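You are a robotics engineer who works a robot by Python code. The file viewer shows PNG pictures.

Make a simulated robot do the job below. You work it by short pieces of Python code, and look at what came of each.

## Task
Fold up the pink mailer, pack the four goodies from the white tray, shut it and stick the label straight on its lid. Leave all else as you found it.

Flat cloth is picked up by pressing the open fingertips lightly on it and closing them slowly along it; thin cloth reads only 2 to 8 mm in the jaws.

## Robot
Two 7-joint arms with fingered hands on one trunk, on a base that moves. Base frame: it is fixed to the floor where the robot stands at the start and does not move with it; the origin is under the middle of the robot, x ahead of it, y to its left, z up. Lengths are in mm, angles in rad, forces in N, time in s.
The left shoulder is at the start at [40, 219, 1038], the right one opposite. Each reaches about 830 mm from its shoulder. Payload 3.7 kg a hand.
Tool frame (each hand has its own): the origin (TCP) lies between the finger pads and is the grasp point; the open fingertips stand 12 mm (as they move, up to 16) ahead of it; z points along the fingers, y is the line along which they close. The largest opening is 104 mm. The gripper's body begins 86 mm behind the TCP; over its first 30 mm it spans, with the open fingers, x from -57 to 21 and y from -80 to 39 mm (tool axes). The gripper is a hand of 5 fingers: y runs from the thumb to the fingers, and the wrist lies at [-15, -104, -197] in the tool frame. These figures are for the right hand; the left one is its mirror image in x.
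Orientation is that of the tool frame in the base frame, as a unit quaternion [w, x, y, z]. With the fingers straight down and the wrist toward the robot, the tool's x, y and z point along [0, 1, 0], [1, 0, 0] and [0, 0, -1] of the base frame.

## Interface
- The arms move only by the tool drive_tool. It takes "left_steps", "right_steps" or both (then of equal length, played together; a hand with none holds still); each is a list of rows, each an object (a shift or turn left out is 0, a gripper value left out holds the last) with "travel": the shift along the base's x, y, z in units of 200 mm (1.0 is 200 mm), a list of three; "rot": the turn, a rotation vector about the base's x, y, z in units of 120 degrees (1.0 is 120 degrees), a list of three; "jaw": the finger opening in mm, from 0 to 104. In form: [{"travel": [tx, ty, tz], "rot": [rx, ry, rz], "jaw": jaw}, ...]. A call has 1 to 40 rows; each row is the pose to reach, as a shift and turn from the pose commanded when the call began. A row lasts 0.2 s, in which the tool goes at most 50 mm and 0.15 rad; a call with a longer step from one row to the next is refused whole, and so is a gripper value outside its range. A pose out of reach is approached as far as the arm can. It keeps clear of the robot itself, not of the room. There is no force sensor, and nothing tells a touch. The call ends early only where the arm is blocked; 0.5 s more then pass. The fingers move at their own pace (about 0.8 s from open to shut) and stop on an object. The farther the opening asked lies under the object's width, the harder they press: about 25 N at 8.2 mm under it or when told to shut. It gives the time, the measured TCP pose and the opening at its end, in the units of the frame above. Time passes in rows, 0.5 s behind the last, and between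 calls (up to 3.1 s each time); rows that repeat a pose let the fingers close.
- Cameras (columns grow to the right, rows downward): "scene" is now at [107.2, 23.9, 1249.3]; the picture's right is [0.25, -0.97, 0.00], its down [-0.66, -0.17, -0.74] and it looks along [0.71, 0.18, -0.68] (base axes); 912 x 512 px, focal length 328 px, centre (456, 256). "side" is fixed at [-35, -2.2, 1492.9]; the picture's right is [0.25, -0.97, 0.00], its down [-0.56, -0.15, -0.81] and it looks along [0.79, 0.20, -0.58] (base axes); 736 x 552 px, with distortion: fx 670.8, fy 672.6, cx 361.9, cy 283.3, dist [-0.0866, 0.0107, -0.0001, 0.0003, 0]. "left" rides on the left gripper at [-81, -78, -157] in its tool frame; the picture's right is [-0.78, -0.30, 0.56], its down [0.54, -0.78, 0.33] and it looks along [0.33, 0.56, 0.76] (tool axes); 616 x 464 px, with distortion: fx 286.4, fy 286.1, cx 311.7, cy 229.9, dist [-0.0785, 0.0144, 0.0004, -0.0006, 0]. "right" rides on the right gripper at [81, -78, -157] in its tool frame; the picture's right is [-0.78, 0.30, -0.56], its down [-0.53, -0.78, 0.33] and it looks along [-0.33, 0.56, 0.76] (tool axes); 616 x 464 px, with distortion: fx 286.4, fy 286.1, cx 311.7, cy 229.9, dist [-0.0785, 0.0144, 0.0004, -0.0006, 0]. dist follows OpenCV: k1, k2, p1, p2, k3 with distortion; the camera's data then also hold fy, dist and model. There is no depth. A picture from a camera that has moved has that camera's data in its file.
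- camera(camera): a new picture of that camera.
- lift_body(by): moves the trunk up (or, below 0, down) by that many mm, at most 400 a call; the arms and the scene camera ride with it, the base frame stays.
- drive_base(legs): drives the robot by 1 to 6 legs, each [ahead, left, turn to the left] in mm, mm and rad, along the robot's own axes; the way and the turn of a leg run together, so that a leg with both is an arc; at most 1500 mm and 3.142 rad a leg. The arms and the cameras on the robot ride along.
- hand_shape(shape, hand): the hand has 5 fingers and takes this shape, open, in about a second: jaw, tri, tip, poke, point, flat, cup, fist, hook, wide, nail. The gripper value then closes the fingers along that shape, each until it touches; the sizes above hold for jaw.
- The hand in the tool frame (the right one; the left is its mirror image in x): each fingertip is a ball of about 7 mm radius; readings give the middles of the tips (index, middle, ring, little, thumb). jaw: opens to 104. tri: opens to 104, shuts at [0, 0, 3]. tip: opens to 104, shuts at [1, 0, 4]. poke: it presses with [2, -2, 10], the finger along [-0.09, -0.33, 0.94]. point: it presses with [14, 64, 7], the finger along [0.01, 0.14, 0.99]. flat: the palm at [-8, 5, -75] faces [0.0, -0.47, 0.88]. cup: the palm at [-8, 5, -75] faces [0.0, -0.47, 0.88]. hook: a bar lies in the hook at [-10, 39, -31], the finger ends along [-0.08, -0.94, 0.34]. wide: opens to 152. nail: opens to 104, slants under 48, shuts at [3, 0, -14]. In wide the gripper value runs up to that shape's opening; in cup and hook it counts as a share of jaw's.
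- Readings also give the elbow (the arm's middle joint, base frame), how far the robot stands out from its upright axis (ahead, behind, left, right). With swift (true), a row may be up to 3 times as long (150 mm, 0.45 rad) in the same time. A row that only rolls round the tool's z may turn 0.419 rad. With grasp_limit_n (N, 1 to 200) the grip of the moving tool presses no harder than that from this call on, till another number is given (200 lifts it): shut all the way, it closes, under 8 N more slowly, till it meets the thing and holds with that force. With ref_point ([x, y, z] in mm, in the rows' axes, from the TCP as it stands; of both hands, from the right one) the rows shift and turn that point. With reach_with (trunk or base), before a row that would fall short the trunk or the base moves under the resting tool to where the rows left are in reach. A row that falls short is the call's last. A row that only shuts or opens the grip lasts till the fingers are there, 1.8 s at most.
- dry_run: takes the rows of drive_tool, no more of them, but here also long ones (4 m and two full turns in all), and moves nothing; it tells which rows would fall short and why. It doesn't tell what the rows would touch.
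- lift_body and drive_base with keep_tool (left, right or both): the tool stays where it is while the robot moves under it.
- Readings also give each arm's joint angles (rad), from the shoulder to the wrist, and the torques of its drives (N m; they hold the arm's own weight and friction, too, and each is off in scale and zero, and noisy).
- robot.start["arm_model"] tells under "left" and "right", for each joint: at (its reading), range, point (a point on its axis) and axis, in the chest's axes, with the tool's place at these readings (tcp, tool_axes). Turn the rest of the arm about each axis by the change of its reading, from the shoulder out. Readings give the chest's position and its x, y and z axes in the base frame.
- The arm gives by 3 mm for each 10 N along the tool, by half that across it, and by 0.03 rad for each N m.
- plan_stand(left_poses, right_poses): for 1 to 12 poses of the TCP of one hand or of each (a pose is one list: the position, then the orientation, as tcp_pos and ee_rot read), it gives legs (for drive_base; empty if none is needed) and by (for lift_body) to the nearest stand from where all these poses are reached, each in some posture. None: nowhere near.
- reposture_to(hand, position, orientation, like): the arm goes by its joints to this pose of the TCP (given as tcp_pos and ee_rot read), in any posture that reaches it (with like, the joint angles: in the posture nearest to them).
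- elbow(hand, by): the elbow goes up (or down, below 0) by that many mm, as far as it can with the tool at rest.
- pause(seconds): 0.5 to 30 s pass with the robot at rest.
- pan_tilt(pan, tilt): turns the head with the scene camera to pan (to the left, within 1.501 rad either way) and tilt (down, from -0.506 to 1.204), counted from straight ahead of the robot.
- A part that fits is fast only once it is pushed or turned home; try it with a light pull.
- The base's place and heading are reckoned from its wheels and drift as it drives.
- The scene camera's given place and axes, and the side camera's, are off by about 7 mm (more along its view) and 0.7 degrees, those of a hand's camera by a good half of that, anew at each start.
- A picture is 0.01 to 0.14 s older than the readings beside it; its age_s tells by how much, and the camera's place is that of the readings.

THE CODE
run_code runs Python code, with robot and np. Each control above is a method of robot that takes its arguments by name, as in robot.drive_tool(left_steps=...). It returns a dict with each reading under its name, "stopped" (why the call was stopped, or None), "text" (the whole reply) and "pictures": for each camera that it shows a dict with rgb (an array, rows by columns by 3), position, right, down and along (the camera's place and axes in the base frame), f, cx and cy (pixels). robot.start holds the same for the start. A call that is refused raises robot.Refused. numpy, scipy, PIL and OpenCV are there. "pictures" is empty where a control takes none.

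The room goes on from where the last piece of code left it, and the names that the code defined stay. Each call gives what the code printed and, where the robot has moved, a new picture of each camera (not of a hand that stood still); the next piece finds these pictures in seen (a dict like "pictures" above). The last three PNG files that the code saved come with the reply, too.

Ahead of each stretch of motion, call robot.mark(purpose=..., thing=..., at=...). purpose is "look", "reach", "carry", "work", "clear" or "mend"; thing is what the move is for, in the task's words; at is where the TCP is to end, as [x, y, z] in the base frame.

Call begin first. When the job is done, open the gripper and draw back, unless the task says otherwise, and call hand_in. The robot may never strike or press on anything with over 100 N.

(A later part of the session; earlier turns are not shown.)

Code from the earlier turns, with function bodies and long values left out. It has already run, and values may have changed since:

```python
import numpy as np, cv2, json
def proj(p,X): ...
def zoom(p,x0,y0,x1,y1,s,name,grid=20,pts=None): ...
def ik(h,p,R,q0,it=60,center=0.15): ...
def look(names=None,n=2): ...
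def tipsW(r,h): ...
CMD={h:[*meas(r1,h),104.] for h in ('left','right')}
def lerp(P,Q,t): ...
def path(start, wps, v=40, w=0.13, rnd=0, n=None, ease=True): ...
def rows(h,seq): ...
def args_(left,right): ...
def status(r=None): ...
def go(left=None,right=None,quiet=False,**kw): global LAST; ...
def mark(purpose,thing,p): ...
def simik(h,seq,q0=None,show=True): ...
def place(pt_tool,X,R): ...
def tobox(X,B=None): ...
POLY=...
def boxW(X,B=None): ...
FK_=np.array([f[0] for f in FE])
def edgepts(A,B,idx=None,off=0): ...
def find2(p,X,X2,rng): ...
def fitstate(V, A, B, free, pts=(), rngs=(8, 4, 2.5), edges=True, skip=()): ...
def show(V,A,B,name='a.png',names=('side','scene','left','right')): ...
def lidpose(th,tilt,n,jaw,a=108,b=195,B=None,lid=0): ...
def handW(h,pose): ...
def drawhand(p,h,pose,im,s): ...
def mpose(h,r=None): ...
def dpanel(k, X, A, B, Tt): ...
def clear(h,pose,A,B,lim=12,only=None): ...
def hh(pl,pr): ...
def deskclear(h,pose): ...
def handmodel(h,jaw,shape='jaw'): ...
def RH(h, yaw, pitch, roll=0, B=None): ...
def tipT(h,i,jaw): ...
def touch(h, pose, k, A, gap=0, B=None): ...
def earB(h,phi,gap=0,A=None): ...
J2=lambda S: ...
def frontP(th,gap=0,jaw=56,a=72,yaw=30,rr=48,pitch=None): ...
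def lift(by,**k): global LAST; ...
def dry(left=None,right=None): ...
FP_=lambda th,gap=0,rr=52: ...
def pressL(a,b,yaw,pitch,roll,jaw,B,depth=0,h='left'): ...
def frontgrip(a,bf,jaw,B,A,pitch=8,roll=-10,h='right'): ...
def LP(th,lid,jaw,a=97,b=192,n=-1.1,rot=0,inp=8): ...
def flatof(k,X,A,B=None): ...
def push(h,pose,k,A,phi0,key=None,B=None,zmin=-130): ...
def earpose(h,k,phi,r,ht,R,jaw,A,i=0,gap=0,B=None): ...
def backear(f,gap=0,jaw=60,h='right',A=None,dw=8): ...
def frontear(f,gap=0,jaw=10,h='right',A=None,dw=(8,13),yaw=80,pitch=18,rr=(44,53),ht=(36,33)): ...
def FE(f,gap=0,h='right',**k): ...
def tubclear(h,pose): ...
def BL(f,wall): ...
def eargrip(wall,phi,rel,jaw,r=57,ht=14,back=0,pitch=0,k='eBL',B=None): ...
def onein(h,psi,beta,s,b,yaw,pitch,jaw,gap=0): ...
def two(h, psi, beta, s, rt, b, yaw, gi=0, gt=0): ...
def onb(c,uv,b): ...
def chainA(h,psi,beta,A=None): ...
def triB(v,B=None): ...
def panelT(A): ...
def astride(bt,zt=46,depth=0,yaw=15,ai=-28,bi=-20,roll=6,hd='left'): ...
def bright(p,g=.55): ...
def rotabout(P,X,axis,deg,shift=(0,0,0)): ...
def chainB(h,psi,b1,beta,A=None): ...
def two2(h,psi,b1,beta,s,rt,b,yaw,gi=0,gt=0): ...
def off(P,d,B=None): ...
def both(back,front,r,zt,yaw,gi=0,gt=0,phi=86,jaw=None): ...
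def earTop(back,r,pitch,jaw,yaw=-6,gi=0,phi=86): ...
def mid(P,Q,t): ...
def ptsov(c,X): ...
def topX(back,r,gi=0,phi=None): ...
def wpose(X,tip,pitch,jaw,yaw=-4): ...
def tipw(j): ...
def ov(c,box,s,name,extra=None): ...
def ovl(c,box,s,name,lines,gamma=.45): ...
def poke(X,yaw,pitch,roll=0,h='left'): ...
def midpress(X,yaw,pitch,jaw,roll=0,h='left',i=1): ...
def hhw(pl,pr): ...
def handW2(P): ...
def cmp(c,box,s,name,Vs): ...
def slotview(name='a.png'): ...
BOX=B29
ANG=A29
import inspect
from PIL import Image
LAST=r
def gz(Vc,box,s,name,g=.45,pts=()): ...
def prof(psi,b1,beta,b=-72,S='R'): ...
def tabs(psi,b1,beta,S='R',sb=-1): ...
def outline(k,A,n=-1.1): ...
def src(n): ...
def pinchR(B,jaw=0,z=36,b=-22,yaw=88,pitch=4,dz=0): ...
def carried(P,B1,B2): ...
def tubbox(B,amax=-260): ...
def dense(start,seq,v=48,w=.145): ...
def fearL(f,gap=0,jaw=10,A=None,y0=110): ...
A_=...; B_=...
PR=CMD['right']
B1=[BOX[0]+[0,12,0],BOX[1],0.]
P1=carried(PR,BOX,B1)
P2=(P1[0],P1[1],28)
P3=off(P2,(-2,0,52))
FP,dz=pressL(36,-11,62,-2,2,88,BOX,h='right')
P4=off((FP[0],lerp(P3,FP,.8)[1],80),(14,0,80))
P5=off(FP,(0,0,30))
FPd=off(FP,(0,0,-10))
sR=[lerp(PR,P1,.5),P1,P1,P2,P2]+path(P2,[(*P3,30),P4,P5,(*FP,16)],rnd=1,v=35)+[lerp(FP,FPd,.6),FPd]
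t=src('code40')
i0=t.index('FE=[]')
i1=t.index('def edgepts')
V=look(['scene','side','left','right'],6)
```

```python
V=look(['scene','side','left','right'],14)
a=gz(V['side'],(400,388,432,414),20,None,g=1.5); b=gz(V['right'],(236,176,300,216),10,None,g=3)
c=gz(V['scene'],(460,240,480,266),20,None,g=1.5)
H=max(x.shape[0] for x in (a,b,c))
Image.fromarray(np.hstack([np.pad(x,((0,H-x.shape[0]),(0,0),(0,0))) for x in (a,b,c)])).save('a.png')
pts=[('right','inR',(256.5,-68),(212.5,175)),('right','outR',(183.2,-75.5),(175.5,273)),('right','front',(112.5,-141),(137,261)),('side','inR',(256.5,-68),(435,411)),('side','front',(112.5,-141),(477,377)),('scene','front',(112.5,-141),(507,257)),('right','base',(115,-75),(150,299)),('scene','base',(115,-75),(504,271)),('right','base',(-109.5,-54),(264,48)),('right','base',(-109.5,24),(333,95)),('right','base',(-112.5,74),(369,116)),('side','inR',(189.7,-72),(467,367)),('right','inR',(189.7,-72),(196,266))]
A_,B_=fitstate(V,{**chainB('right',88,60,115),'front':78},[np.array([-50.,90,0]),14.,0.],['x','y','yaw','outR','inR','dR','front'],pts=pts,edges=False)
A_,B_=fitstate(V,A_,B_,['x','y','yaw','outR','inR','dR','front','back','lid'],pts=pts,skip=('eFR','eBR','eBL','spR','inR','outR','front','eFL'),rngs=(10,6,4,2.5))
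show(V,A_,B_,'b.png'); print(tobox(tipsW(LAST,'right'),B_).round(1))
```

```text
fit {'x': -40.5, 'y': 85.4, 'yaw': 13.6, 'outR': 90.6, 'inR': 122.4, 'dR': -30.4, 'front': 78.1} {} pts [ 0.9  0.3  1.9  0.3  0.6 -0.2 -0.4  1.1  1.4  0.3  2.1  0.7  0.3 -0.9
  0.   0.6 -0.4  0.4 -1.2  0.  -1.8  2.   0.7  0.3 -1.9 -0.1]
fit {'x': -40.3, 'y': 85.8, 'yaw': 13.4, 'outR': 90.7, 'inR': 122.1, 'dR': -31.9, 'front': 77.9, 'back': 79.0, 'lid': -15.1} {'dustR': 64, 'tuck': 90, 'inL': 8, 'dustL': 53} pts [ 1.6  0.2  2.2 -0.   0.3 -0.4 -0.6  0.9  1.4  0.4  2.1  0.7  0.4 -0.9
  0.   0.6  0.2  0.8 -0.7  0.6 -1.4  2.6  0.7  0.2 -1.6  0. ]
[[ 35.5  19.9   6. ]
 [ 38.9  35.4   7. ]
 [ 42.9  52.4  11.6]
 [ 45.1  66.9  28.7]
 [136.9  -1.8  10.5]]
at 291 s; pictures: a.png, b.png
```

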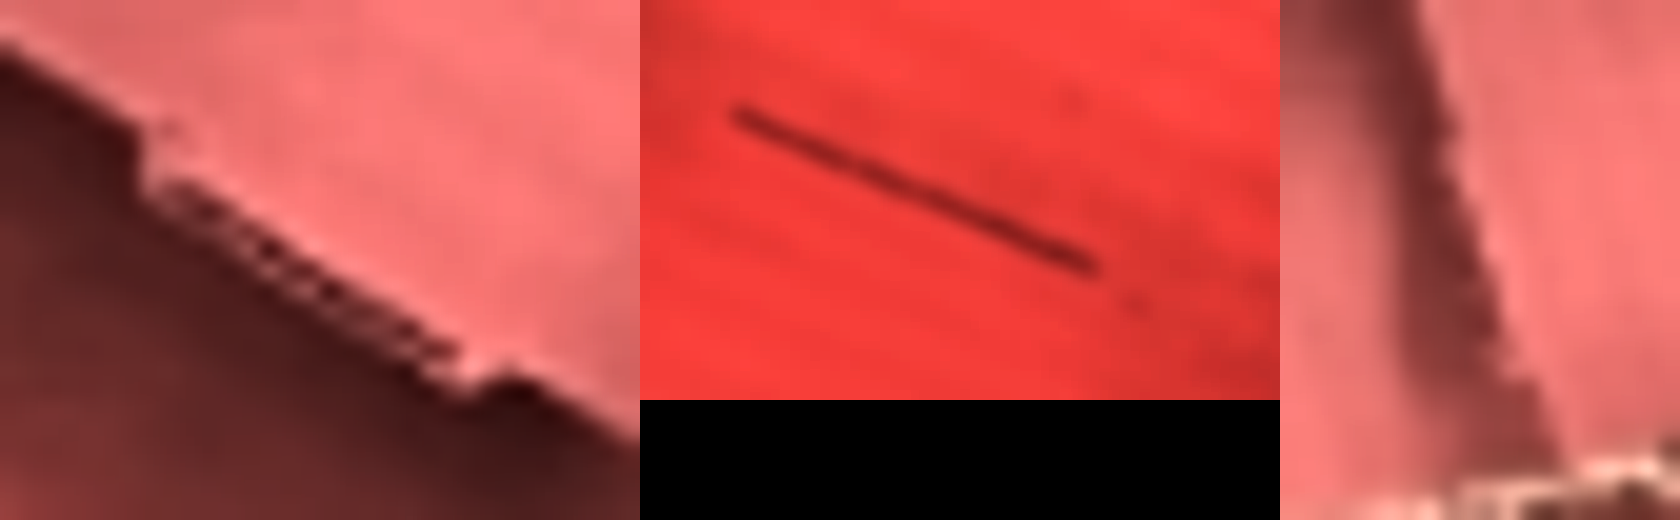

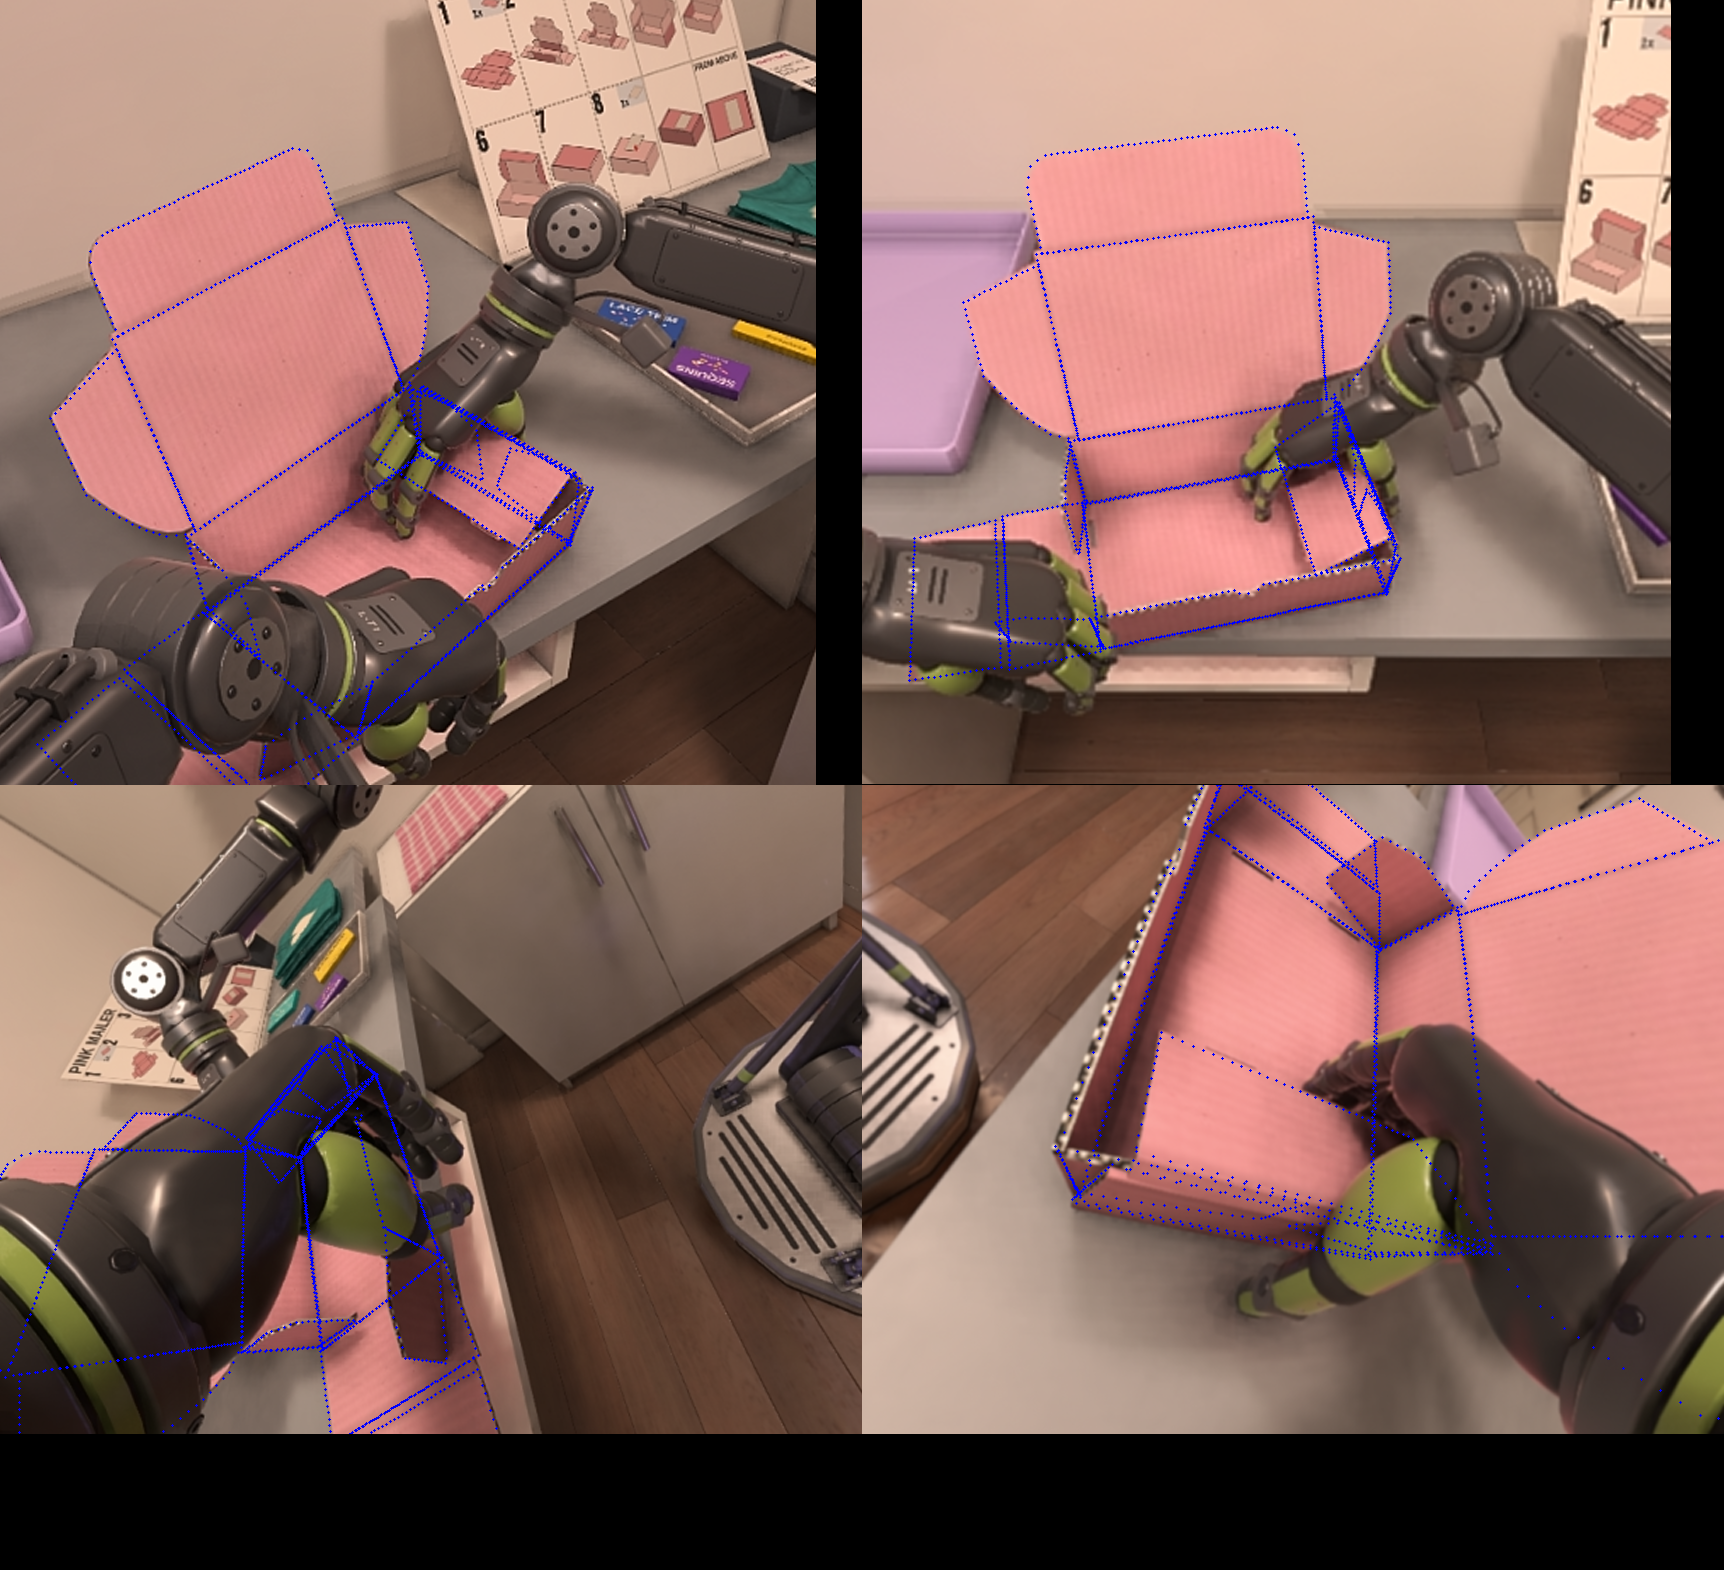

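```python
ANG.update(A_); BOX[:]=B_
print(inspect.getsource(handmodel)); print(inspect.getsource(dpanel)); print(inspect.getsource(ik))
AF={**chainB('right',90,90,180),'front':90,'back':90}
def cfg(i_top,Xtop,yaw,pitch,roll,jaw,h='right'):
    R=RH(h,yaw,pitch,roll); return (place(tipT(h,i_top,jaw),boxW(Xtop).ravel(),R),R,jaw)
def inner(P,A,h='right'):
    # nearest point of the hand below the wall top to the inner wall
    C,Rr,Ct=handW(h,P); Cb=tobox(C); m=Cb[:,2]<70
    if not m.any(): return 99,None,None
    d=dpanel('inR' if h=='right' else 'inL',C[m],A,BOX,panelT(A))-Rr[m]; i=d.argmin(); return d[i],Cb[m][i].round(0),Ct[m][i].round(0)
from scipy.optimize import brentq
print('thumb on top')
for jaw in (70,90,104):
  for pitch in (-22,-30,-38):
    for roll in (-20,0):
        f=lambda y:(lambda P:max((tobox(P[0]+P[1]@tipT('right',i,jaw))[0] for i in range(4)))-101)(cfg(4,(110,-62,78),y,pitch,roll,jaw))
        try: y=brentq(f,-10,80)
        except Exception: continue
        P=cfg(4,(110,-62,78),y,pitch,roll,jaw); o=simik('right',[lerp(CMD['right'],P,t) for t in (.25,.5,.75,1)],show=False)
        print(jaw,pitch,roll,'yaw %.0f'%y,[tobox(P[0]+P[1]@tipT('right',i,jaw)).round(0).tolist() for i in (0,2,3)],np.round(inner(P,AF)[0],1),clear('right',P,AF,BOX,10,only=['back','lid','base','front','dustR']),'ik %.1f %.2f'%(o[-1][0],o[-1][2]))
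print('index on top')
for jaw in (50,66,80):
  for pitch in (30,40):
    for roll in (-10,5):
        f=lambda y:tobox((lambda P:P[0]+P[1]@tipT('right',4,jaw))(cfg(0,(110,50,78),y,pitch,roll,jaw)))[0]-101
        y=brentq(f,-50,30)
        P=cfg(0,(110,50,78),y,pitch,roll,jaw); o=simik('right',[lerp(CMD['right'],P,t) for t in (.25,.5,.75,1)],show=False)
        print(jaw,pitch,roll,'yaw %.0f'%y,[tobox(P[0]+P[1]@tipT('right',i,jaw)).round(0).tolist() for i in (1,4)],inner(P,AF),clear('right',P,AF,BOX,10,only=['back','lid','base','front','dustR']),'ik %.1f %.2f'%(o[-1][0],o[-1][2]))
```

```text
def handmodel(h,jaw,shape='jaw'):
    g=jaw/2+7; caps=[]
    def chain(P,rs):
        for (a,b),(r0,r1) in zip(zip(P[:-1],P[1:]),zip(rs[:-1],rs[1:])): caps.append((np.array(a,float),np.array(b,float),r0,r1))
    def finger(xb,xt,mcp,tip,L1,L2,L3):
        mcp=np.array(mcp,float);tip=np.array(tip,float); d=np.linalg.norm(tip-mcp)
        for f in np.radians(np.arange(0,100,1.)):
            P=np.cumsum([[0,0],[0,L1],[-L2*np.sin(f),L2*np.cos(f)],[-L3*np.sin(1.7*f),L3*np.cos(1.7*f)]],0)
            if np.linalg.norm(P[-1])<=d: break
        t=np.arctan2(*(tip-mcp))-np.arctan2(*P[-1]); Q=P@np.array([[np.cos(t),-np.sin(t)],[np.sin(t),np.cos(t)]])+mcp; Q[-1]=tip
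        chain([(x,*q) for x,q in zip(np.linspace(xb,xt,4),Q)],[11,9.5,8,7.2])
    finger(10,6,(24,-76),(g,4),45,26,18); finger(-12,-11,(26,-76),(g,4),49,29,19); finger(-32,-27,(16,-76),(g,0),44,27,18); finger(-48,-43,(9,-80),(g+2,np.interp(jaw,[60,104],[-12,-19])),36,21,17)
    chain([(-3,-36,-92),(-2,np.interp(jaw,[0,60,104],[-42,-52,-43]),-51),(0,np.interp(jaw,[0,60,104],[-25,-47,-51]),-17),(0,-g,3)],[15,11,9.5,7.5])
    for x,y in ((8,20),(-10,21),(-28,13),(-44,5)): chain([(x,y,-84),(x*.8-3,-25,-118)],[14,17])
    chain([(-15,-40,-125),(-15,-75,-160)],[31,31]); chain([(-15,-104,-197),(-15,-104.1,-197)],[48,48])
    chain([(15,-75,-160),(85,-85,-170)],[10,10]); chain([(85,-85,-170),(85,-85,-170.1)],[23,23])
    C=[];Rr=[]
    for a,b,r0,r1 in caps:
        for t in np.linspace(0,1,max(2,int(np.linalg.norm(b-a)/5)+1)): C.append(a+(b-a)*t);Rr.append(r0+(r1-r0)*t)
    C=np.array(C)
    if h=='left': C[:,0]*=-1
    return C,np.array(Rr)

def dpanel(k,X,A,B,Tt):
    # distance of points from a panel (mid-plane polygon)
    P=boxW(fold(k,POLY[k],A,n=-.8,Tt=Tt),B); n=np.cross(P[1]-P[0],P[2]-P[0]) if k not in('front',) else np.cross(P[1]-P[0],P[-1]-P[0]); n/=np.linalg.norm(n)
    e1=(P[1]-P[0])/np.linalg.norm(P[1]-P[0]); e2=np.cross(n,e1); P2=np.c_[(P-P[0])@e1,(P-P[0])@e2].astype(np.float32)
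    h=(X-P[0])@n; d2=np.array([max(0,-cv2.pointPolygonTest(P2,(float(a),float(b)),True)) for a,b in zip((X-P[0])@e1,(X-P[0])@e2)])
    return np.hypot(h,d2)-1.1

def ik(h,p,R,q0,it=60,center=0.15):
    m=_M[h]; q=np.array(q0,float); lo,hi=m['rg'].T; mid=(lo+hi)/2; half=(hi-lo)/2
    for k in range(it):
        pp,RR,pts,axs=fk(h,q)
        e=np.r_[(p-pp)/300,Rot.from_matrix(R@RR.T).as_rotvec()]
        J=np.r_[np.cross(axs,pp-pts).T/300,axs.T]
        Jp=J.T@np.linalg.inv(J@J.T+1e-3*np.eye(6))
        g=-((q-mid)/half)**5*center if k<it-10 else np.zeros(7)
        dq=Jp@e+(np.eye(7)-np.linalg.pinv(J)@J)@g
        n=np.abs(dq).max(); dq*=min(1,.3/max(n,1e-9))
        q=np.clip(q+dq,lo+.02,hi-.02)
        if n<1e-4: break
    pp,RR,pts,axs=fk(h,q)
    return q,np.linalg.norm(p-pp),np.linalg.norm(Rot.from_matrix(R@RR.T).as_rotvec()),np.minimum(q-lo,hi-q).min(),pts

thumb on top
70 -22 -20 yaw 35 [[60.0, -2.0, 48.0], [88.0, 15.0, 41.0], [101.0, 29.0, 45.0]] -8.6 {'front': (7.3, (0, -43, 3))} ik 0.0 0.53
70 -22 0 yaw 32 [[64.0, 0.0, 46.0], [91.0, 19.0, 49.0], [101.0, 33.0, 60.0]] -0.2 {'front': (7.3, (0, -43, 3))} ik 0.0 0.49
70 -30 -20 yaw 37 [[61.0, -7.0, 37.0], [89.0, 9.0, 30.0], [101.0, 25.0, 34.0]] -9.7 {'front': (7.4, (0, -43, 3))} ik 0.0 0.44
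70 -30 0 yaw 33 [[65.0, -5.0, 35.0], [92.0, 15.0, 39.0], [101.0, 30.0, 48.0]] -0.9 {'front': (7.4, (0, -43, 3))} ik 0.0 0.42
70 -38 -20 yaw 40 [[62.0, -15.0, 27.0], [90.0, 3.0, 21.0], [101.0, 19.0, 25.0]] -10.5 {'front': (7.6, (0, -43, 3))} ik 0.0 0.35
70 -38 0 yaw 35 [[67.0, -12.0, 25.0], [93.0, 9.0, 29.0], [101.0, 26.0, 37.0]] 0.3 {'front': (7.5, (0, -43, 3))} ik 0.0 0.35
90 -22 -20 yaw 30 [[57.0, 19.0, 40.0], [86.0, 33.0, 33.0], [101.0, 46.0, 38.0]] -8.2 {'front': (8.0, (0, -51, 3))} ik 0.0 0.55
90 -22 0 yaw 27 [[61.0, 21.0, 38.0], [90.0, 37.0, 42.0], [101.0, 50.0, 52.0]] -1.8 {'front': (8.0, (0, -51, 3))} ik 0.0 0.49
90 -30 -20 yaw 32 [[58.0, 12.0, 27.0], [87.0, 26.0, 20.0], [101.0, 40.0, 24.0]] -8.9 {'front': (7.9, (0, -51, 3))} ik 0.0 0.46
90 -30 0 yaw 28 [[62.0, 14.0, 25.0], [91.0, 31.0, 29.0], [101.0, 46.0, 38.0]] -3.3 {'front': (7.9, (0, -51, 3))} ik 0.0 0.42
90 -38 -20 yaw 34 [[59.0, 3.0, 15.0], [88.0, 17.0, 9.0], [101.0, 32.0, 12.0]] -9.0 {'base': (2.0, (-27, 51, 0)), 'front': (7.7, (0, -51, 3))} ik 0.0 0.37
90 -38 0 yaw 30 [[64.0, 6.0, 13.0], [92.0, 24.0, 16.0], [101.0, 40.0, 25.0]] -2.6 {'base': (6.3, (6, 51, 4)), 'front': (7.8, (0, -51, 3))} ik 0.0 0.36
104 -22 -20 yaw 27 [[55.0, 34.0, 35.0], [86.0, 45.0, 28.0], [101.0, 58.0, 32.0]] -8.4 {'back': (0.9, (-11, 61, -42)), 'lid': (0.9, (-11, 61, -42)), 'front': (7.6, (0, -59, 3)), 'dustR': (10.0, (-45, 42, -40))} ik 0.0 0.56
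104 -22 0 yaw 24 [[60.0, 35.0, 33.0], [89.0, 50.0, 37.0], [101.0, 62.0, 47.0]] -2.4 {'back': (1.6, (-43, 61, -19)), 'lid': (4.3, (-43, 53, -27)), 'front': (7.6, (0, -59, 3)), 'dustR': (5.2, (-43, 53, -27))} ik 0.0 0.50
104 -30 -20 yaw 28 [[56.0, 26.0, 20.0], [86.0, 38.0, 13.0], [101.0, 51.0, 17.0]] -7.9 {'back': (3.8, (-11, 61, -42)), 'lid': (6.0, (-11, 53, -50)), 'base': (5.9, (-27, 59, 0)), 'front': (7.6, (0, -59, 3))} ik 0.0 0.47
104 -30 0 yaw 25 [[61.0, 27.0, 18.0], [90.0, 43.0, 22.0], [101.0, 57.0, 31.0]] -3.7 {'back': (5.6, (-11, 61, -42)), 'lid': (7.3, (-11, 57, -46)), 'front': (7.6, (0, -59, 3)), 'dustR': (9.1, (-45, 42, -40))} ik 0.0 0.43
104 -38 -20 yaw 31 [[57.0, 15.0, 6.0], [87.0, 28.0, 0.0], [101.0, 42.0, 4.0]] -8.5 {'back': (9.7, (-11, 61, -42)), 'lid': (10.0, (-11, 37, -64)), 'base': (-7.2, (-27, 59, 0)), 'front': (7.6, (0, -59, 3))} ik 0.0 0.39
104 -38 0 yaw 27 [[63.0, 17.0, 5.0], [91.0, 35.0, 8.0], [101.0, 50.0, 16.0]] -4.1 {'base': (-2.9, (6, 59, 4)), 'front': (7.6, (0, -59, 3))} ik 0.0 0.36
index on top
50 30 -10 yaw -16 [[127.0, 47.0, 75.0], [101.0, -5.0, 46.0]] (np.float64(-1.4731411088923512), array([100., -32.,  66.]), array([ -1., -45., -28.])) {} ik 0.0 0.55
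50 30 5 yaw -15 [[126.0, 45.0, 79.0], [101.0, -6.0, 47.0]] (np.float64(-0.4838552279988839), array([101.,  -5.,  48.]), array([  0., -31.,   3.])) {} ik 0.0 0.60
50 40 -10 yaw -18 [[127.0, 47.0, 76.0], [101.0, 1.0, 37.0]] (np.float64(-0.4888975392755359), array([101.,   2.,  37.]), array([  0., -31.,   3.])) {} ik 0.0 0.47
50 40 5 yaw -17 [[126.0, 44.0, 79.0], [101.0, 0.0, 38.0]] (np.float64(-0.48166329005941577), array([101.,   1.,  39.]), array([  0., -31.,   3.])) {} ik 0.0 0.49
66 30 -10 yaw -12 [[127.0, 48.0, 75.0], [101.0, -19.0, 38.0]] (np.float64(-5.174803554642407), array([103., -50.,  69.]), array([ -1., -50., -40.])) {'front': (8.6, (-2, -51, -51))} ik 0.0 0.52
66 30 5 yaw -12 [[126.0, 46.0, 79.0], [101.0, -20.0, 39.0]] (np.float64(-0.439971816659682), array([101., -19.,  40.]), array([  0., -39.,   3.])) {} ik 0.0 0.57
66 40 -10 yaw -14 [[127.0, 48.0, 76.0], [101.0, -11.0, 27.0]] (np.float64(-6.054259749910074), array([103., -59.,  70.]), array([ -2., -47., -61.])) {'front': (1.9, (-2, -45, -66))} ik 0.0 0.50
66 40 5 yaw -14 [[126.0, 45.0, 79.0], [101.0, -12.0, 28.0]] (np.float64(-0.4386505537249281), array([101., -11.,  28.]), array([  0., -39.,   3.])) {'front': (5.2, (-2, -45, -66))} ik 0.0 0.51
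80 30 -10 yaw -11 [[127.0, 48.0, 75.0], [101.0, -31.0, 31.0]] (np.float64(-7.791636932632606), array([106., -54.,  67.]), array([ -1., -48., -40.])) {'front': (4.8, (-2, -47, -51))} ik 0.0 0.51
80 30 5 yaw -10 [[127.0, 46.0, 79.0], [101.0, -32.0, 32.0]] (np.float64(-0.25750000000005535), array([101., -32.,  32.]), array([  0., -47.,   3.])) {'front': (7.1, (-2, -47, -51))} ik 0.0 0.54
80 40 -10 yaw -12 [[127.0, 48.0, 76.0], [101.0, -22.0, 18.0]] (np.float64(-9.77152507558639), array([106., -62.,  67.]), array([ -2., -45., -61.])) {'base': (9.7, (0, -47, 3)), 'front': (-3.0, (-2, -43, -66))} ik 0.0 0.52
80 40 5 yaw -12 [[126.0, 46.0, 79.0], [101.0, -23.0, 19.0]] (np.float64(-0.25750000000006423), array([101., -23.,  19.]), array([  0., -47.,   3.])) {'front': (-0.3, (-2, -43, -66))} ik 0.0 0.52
at 291 s; pictures: none, as the robot has not moved
```

```python
A={**ANG,'eFL':15}
def wallf(f): return np.interp(f,[15,30,65,100,150],[79,86,85,78,74])
FS=(15,26,40,54,69,84,100,116,131,145,157,165,170,170,157,141,125)
sw=[fearL(f,A={**A,'front':wallf(f)},y0=100) for f in FS]
MR=mpose('right')
for f,Q in zip(FS,sw):
    Af={**A,'front':wallf(f)}; res=push('left',Q,'eFL',Af,max(0,f-5)); print(f,Q[0].round(0),res[0],res[3],clear('left',Q,{**Af,'eFL':res[0]},BOX,lim=10,only=[k for k in POLY if k!='eFL']),round(hh(Q,MR)))
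E0=fearL(15,gap=14,A=A,y0=100); E1=(E0[0]+[0,-2,35],E0[1],E0[2])
PL=CMD['left']; ap=path(PL,[E1,E0],v=30,rnd=1); print([clear('left',p,A,BOX,12) for p in ap])
o=simik('left',ap+sw)
c0=proj(V['left'],boxW((-160,-65,35)))[0].astype(int)
gz(V['left'],(260,310,450,440),5,'a.png',g=.8,pts=[(outline('eFL',A),(0,255,0))]);
```

```text
15 [-192.  -76.   32.] 15.0 [-160. -140.   -9.] {} 200
26 [-195.  -59.   35.] 26.0 [-166. -136.   -9.] {} 193
40 [-195.  -41.   35.] 40.0 [-171. -132.   -9.] {} 184
54 [-191.  -25.   36.] 54.0 [-157. -139.  -10.] {} 173
69 [-187.  -10.   37.] 69.0 [-147. -139.  -11.] {} 163
84 [-182.    4.   40.] 84.0 [-158. -139.  -11.] {} 153
100 [-169.   16.   44.] 100.0 [-148. -139.  -11.] {} 138
116 [-156.   24.   46.] 116.0 [-157. -139.  -11.] {'eBL': (9.7, (43, 13, -12))} 124
131 [-139.   28.   46.] 131.0 [-166. -133.  -10.] {} 107
145 [-120.   24.   43.] 145.0 [-173. -127.  -10.] {} 93
157 [-107.   17.   40.] 157.0 [-174. -122.  -10.] {} 86
165 [-102.   11.   38.] 165.0 [-165. -107.   -9.] {} 86
170 [-99.   7.  37.] 171.0 [-164. -107.  -10.] {'front': (6.2, (0, -27, -17))} 87
170 [-99.   7.  37.] 171.0 [-164. -107.  -10.] {'front': (6.2, (0, -27, -17))} 87
157 [-107.   17.   40.] 157.0 [-174. -122.  -10.] {} 86
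141 [-125.   26.   44.] 141.0 [-171. -133.  -10.] {} 96
125 [-146.   27.   46.] 125.0 [-163. -139.  -10.] {'eBL': (9.9, (43, 13, -12))} 114
[{}, {}, {}, {}, {}]
left max err 0.0 0.000 min margin 0.18 at row 0 [ 1.27  1.28 -1.55  2.33  1.68 -0.71 -0.64] end [ 0.8   1.13 -1.2   2.11  1.07 -0.43 -0.3 ]
at 291 s; pictures: a.png
```

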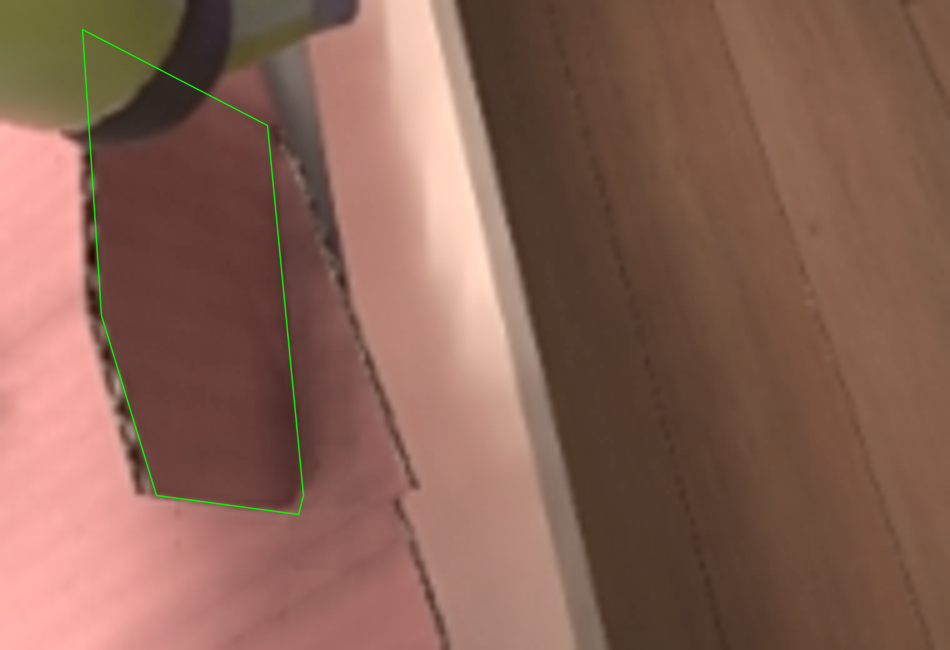

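```python
STD=set(LAST.keys()); LOG=[]
def go(left=None,right=None,quiet=False,**kw):
    global LAST
    seqs,N=args_(left,right)
    for i in range(0,N,40):
        part={h:s[i:i+40] for h,s in seqs.items()}
        r=robot.drive_tool(**{h+'_steps':rows(h,s) for h,s in part.items()},**kw); LAST=r; LOG.append(r['text'])
        for h,s in part.items(): CMD[h]=list(s[-1])
        ex=[l for l in r['text'].split('\n') if l.split(':')[0] not in STD]
        if ex: print('EXTRA',ex)
        if r['stopped']: print('STOPPED',r['text']); break
    if not quiet: status(r)
    return r
E=sw[-1]
Lw=(boxW((-101,-36,128)).ravel(),RH('left',-3,0,0),104)
up=path(E,[off(E,(0,3,45)),(off(E,(0,0,75))[0],lerp(E,Lw,.25)[1],30),Lw],v=35,w=.14,rnd=1)
print([clear('left',p,{**A,'eFL':100},BOX,10) for p in up[2:]],[round(hh(p,MR)) for p in up])
sL=dense(PL,ap+sw+up); print(len(sL)); o=simik('left',sL); dry(left=sL)
mark('work','pink mailer: fold the front left ear in',sw[12][0])
go(left=sL)
V=look(['scene','side','left','right'],4)
A_,B_=fitstate(V,{**ANG,'eFL':85},BOX,['back','lid','x','y','yaw'],skip=('eFR','eBR','eBL','spR','inR','outR','eFL','front'))
show(V,A_,B_,'a.png')
```

```text
[{}, {}, {}, {}, {}, {}, {}, {}, {}, {}, {}] [117, 126, 131, 131, 130, 128, 126, 125, 124, 124, 125, 128, 129]
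36
left max err 0.0 0.000 min margin 0.14 at row 35 [ 1.24  0.65 -1.28  2.2   0.75 -1.87  1.61] end [ 1.24  0.65 -1.28  2.2   0.75 -1.87  1.61]
36 rows: every row is in reach
EXTRA ["left joints allow a turn about the tool's z of: [4.363, -1.396]"]
left p [-128.3   27.   127.5] err [ 1.9 -0.4 -0.5] rot err [ 0.1 -0.1  0.1] gap 95.9 q [ 1.18  0.62 -1.22  2.21  0.71 -1.92  1.57]
   tips [[-5.4, 58.2, 2.6], [10.9, 59.1, 3.5], [28.2, 60.2, 0.3], [43.3, 54.5, -17.1], [-0.8, -59.5, 1.8]] tq [11.7, -0.03, 5.05, 0.49, -0.84, -0.04, 0.06]
right p [ 39.2 117.1  11.6] err [1.6 1.8 8. ] rot err [0.1 1.  0. ] gap 88.0 q [ 0.97  0.37 -0.96  1.27  1.39 -1.28 -0.91]
   tips [[5.3, 49.7, 4.2], [-11.5, 50.1, 3.2], [-28.3, 46.0, 0.6], [-42.2, 49.6, -15.7], [-0.7, -52.5, 2.2]] tq [13.69, 0.26, 0.72, 1.77, -0.41, 0.19, 0.2]
t 298.9 stopped None chest [213.2, -249.0, 1206.0]
fit {'back': 79.2, 'lid': -14.6, 'x': -44.7, 'y': 87.1, 'yaw': 12.3} {'dustR': 44, 'tuck': 90, 'inL': 38, 'dustL': 54} pts
at 310 s; pictures: scene, left, side, a.png
```

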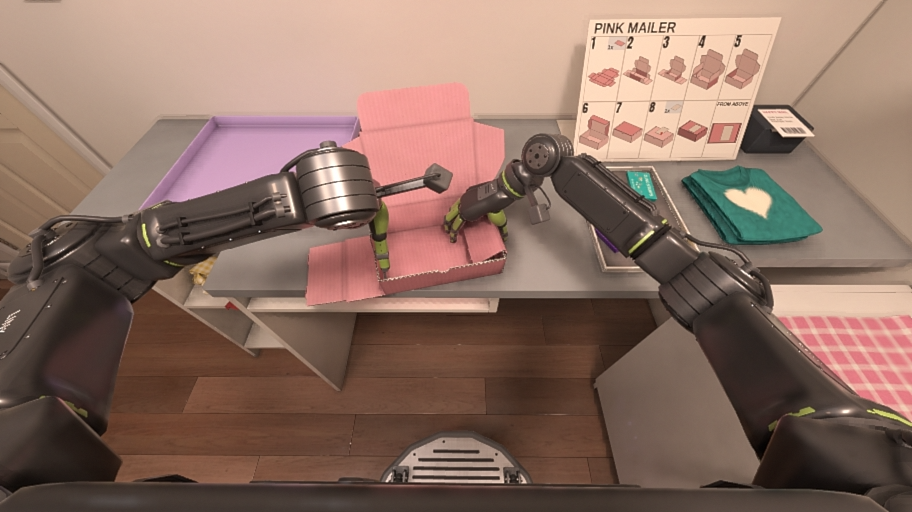

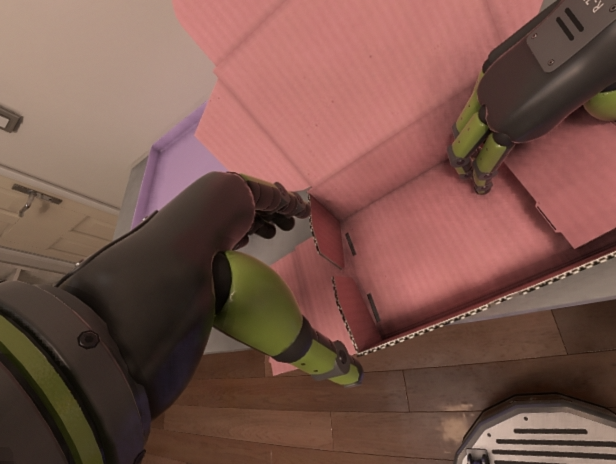

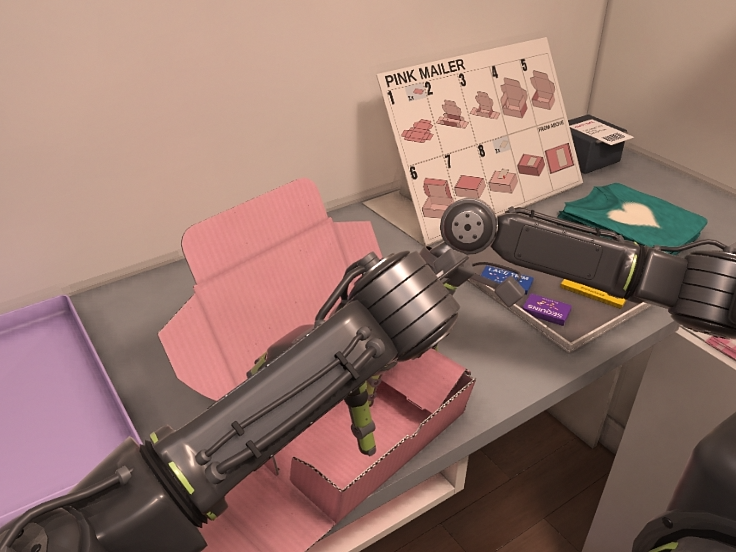

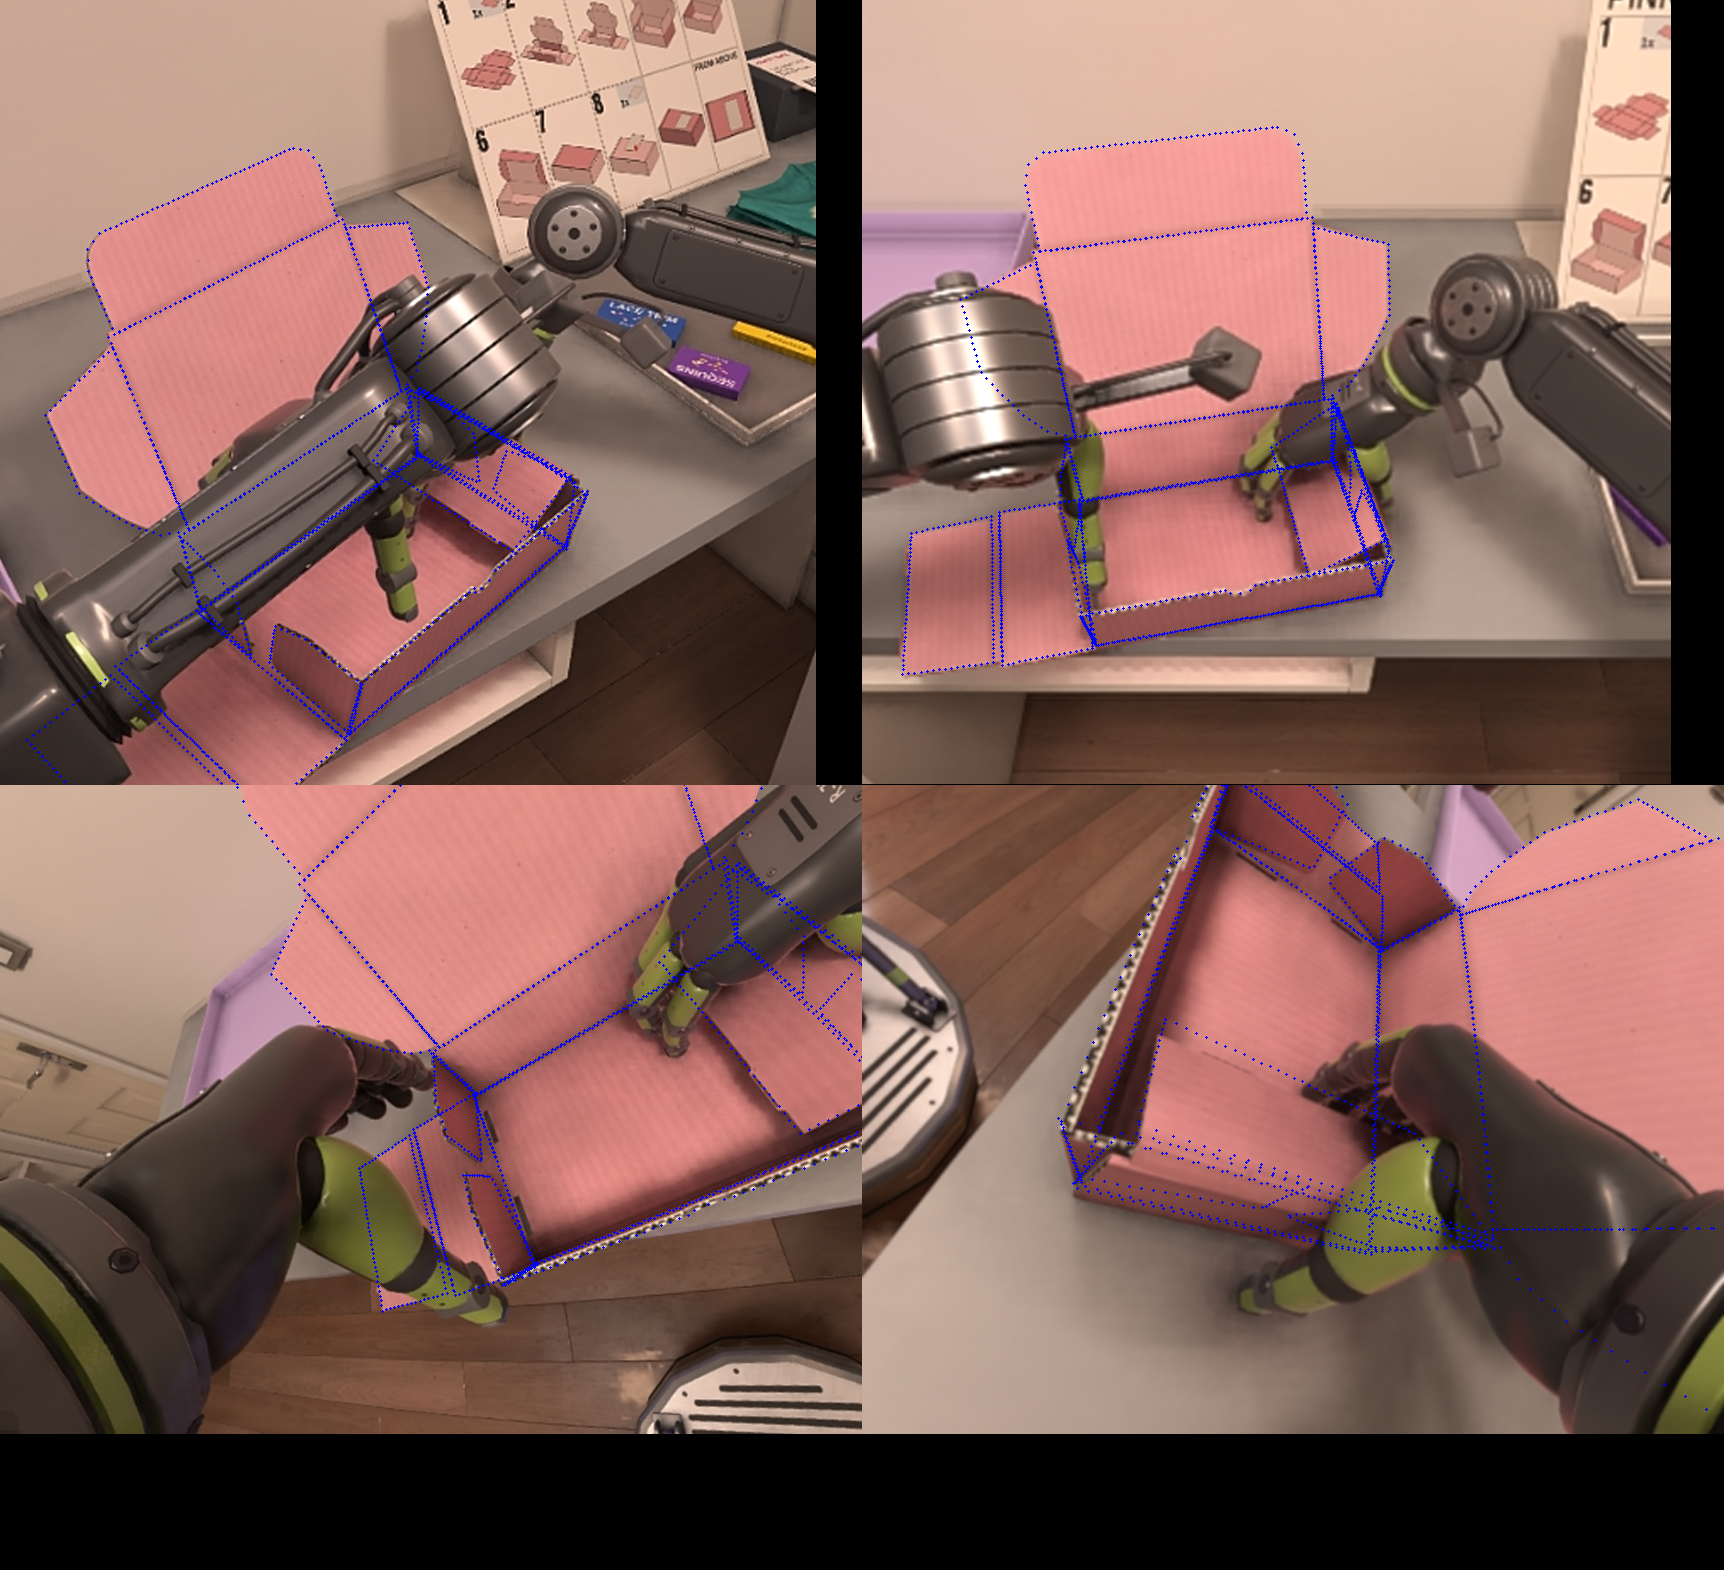

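```python
STD|={"left joints allow a turn about the tool's z of"}
ANG.update(back=A_['back'],lid=A_['lid'],eFL=83,front=79); BOX[:]=B_
gz(V['left'],(520,185,580,250),14,'b.png',g=1.0)
tp=np.array([11.5,79.4,-10.2])
Hh=wpose(topX(79,21)+[0,0,11],tp,2,148,-3)
print(tobox(Hh[0]).round(1),tobox(Hh[0]+Hh[1]@np.array([0,-79,-9])).round(1))
Ha=off(Hh,(0,-20,6)); Hb=off(Hh,(0,-20,45))
r=robot.hand_shape(shape='wide',hand='left'); LAST=r; CMD['left']=[CMD['left'][0],CMD['left'][1],152]
print(r['left_fingertips'])
seq=path(CMD['left'],[(*Hb,25),(*Ha,18),(*Hh,7)],rnd=1,w=.1); print(len(seq),[tobox(q[0]).round(0).tolist() for q in seq]); o=simik('left',seq)
mark('reach','pink mailer: front and back walls',Hh[0])
go(left=seq)
V=look(['scene','side','left','right'],4)
A_,B_=fitstate(V,{**ANG,'front':85},BOX,['front','back','lid','x','y','yaw'],skip=('eFR','eBR','eBL','spR','inR','outR','eFL'),rngs=(6,3,2.5))
print(tobox(tipsW(LAST,'left'),B_).round(1),topX(A_['back'],21).round(1))
show(V,A_,B_,'a.png')
```

```text
[-100.8  -10.7   71.6] [-96.6 -89.9  77.9]
[[-6.0, 81.1, -11.9], [11.1, 80.7, -11.5], [28.3, 82.1, -15.3], [43.8, 71.2, -31.8], [0.1, -83.6, -14.2]]
8 [[-100.0, -33.0, 120.0], [-101.0, -31.0, 104.0], [-101.0, -31.0, 88.0], [-101.0, -28.0, 82.0], [-101.0, -26.0, 76.0], [-101.0, -20.0, 74.0], [-101.0, -14.0, 73.0], [-101.0, -11.0, 72.0]]
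left max err 0.0 0.000 min margin 0.18 at row 0 [ 1.24  0.67 -1.31  2.2   0.7  -1.83  1.59] end [ 1.32  0.7  -1.56  2.11  0.65 -1.61  1.68]
left p [-141.9   54.3   73. ] err [-1.  -0.8  1.4] rot err [-0.  -0.2 -0. ] gap 146.7 q [ 1.1   0.68 -1.31  2.11  0.54 -1.72  1.53]
   tips [[-6.0, 81.1, -11.9], [11.1, 80.7, -11.5], [28.3, 82.1, -15.3], [45.0, 75.6, -35.5], [0.0, -81.2, -12.9]] tq [11.48, 1.01, 5.38, 1.63, -0.8, 0.08, -0.02]
right p [ 39.4 117.2  11.3] err [1.8 1.8 7.7] rot err [0.1 1.  0. ] gap 87.2 q [ 0.97  0.37 -0.96  1.27  1.39 -1.28 -0.91]
   tips [[5.3, 49.7, 4.2], [-11.5, 50.1, 3.2], [-28.0, 45.4, 0.3], [-42.3, 48.6, -14.2], [-0.7, -52.5, 2.2]] tq [13.82, 0.11, 0.75, 2.02, -0.29, 0.25, 0.1]
t 315.2 stopped None chest [212.9, -248.2, 1207.4]
fit {'front': 76.1, 'back': 80.3, 'lid': -16.3, 'x': -44.5, 'y': 87.1, 'yaw': 12.2} {'dustR': 51, 'tuck': 86, 'front': 6, 'inL': 33, 'dustL': 61} pts 
[[-100.5   69.4   87.6]
 [-117.5   68.    87.2]
 [-134.8   68.4   91. ]
 [-151.1   60.3  110.9]
 [ -97.7  -93.    83.2]] [-116.4   65.9   73.4]
at 315 s; pictures: scene, left, side, b.png, a.png
```

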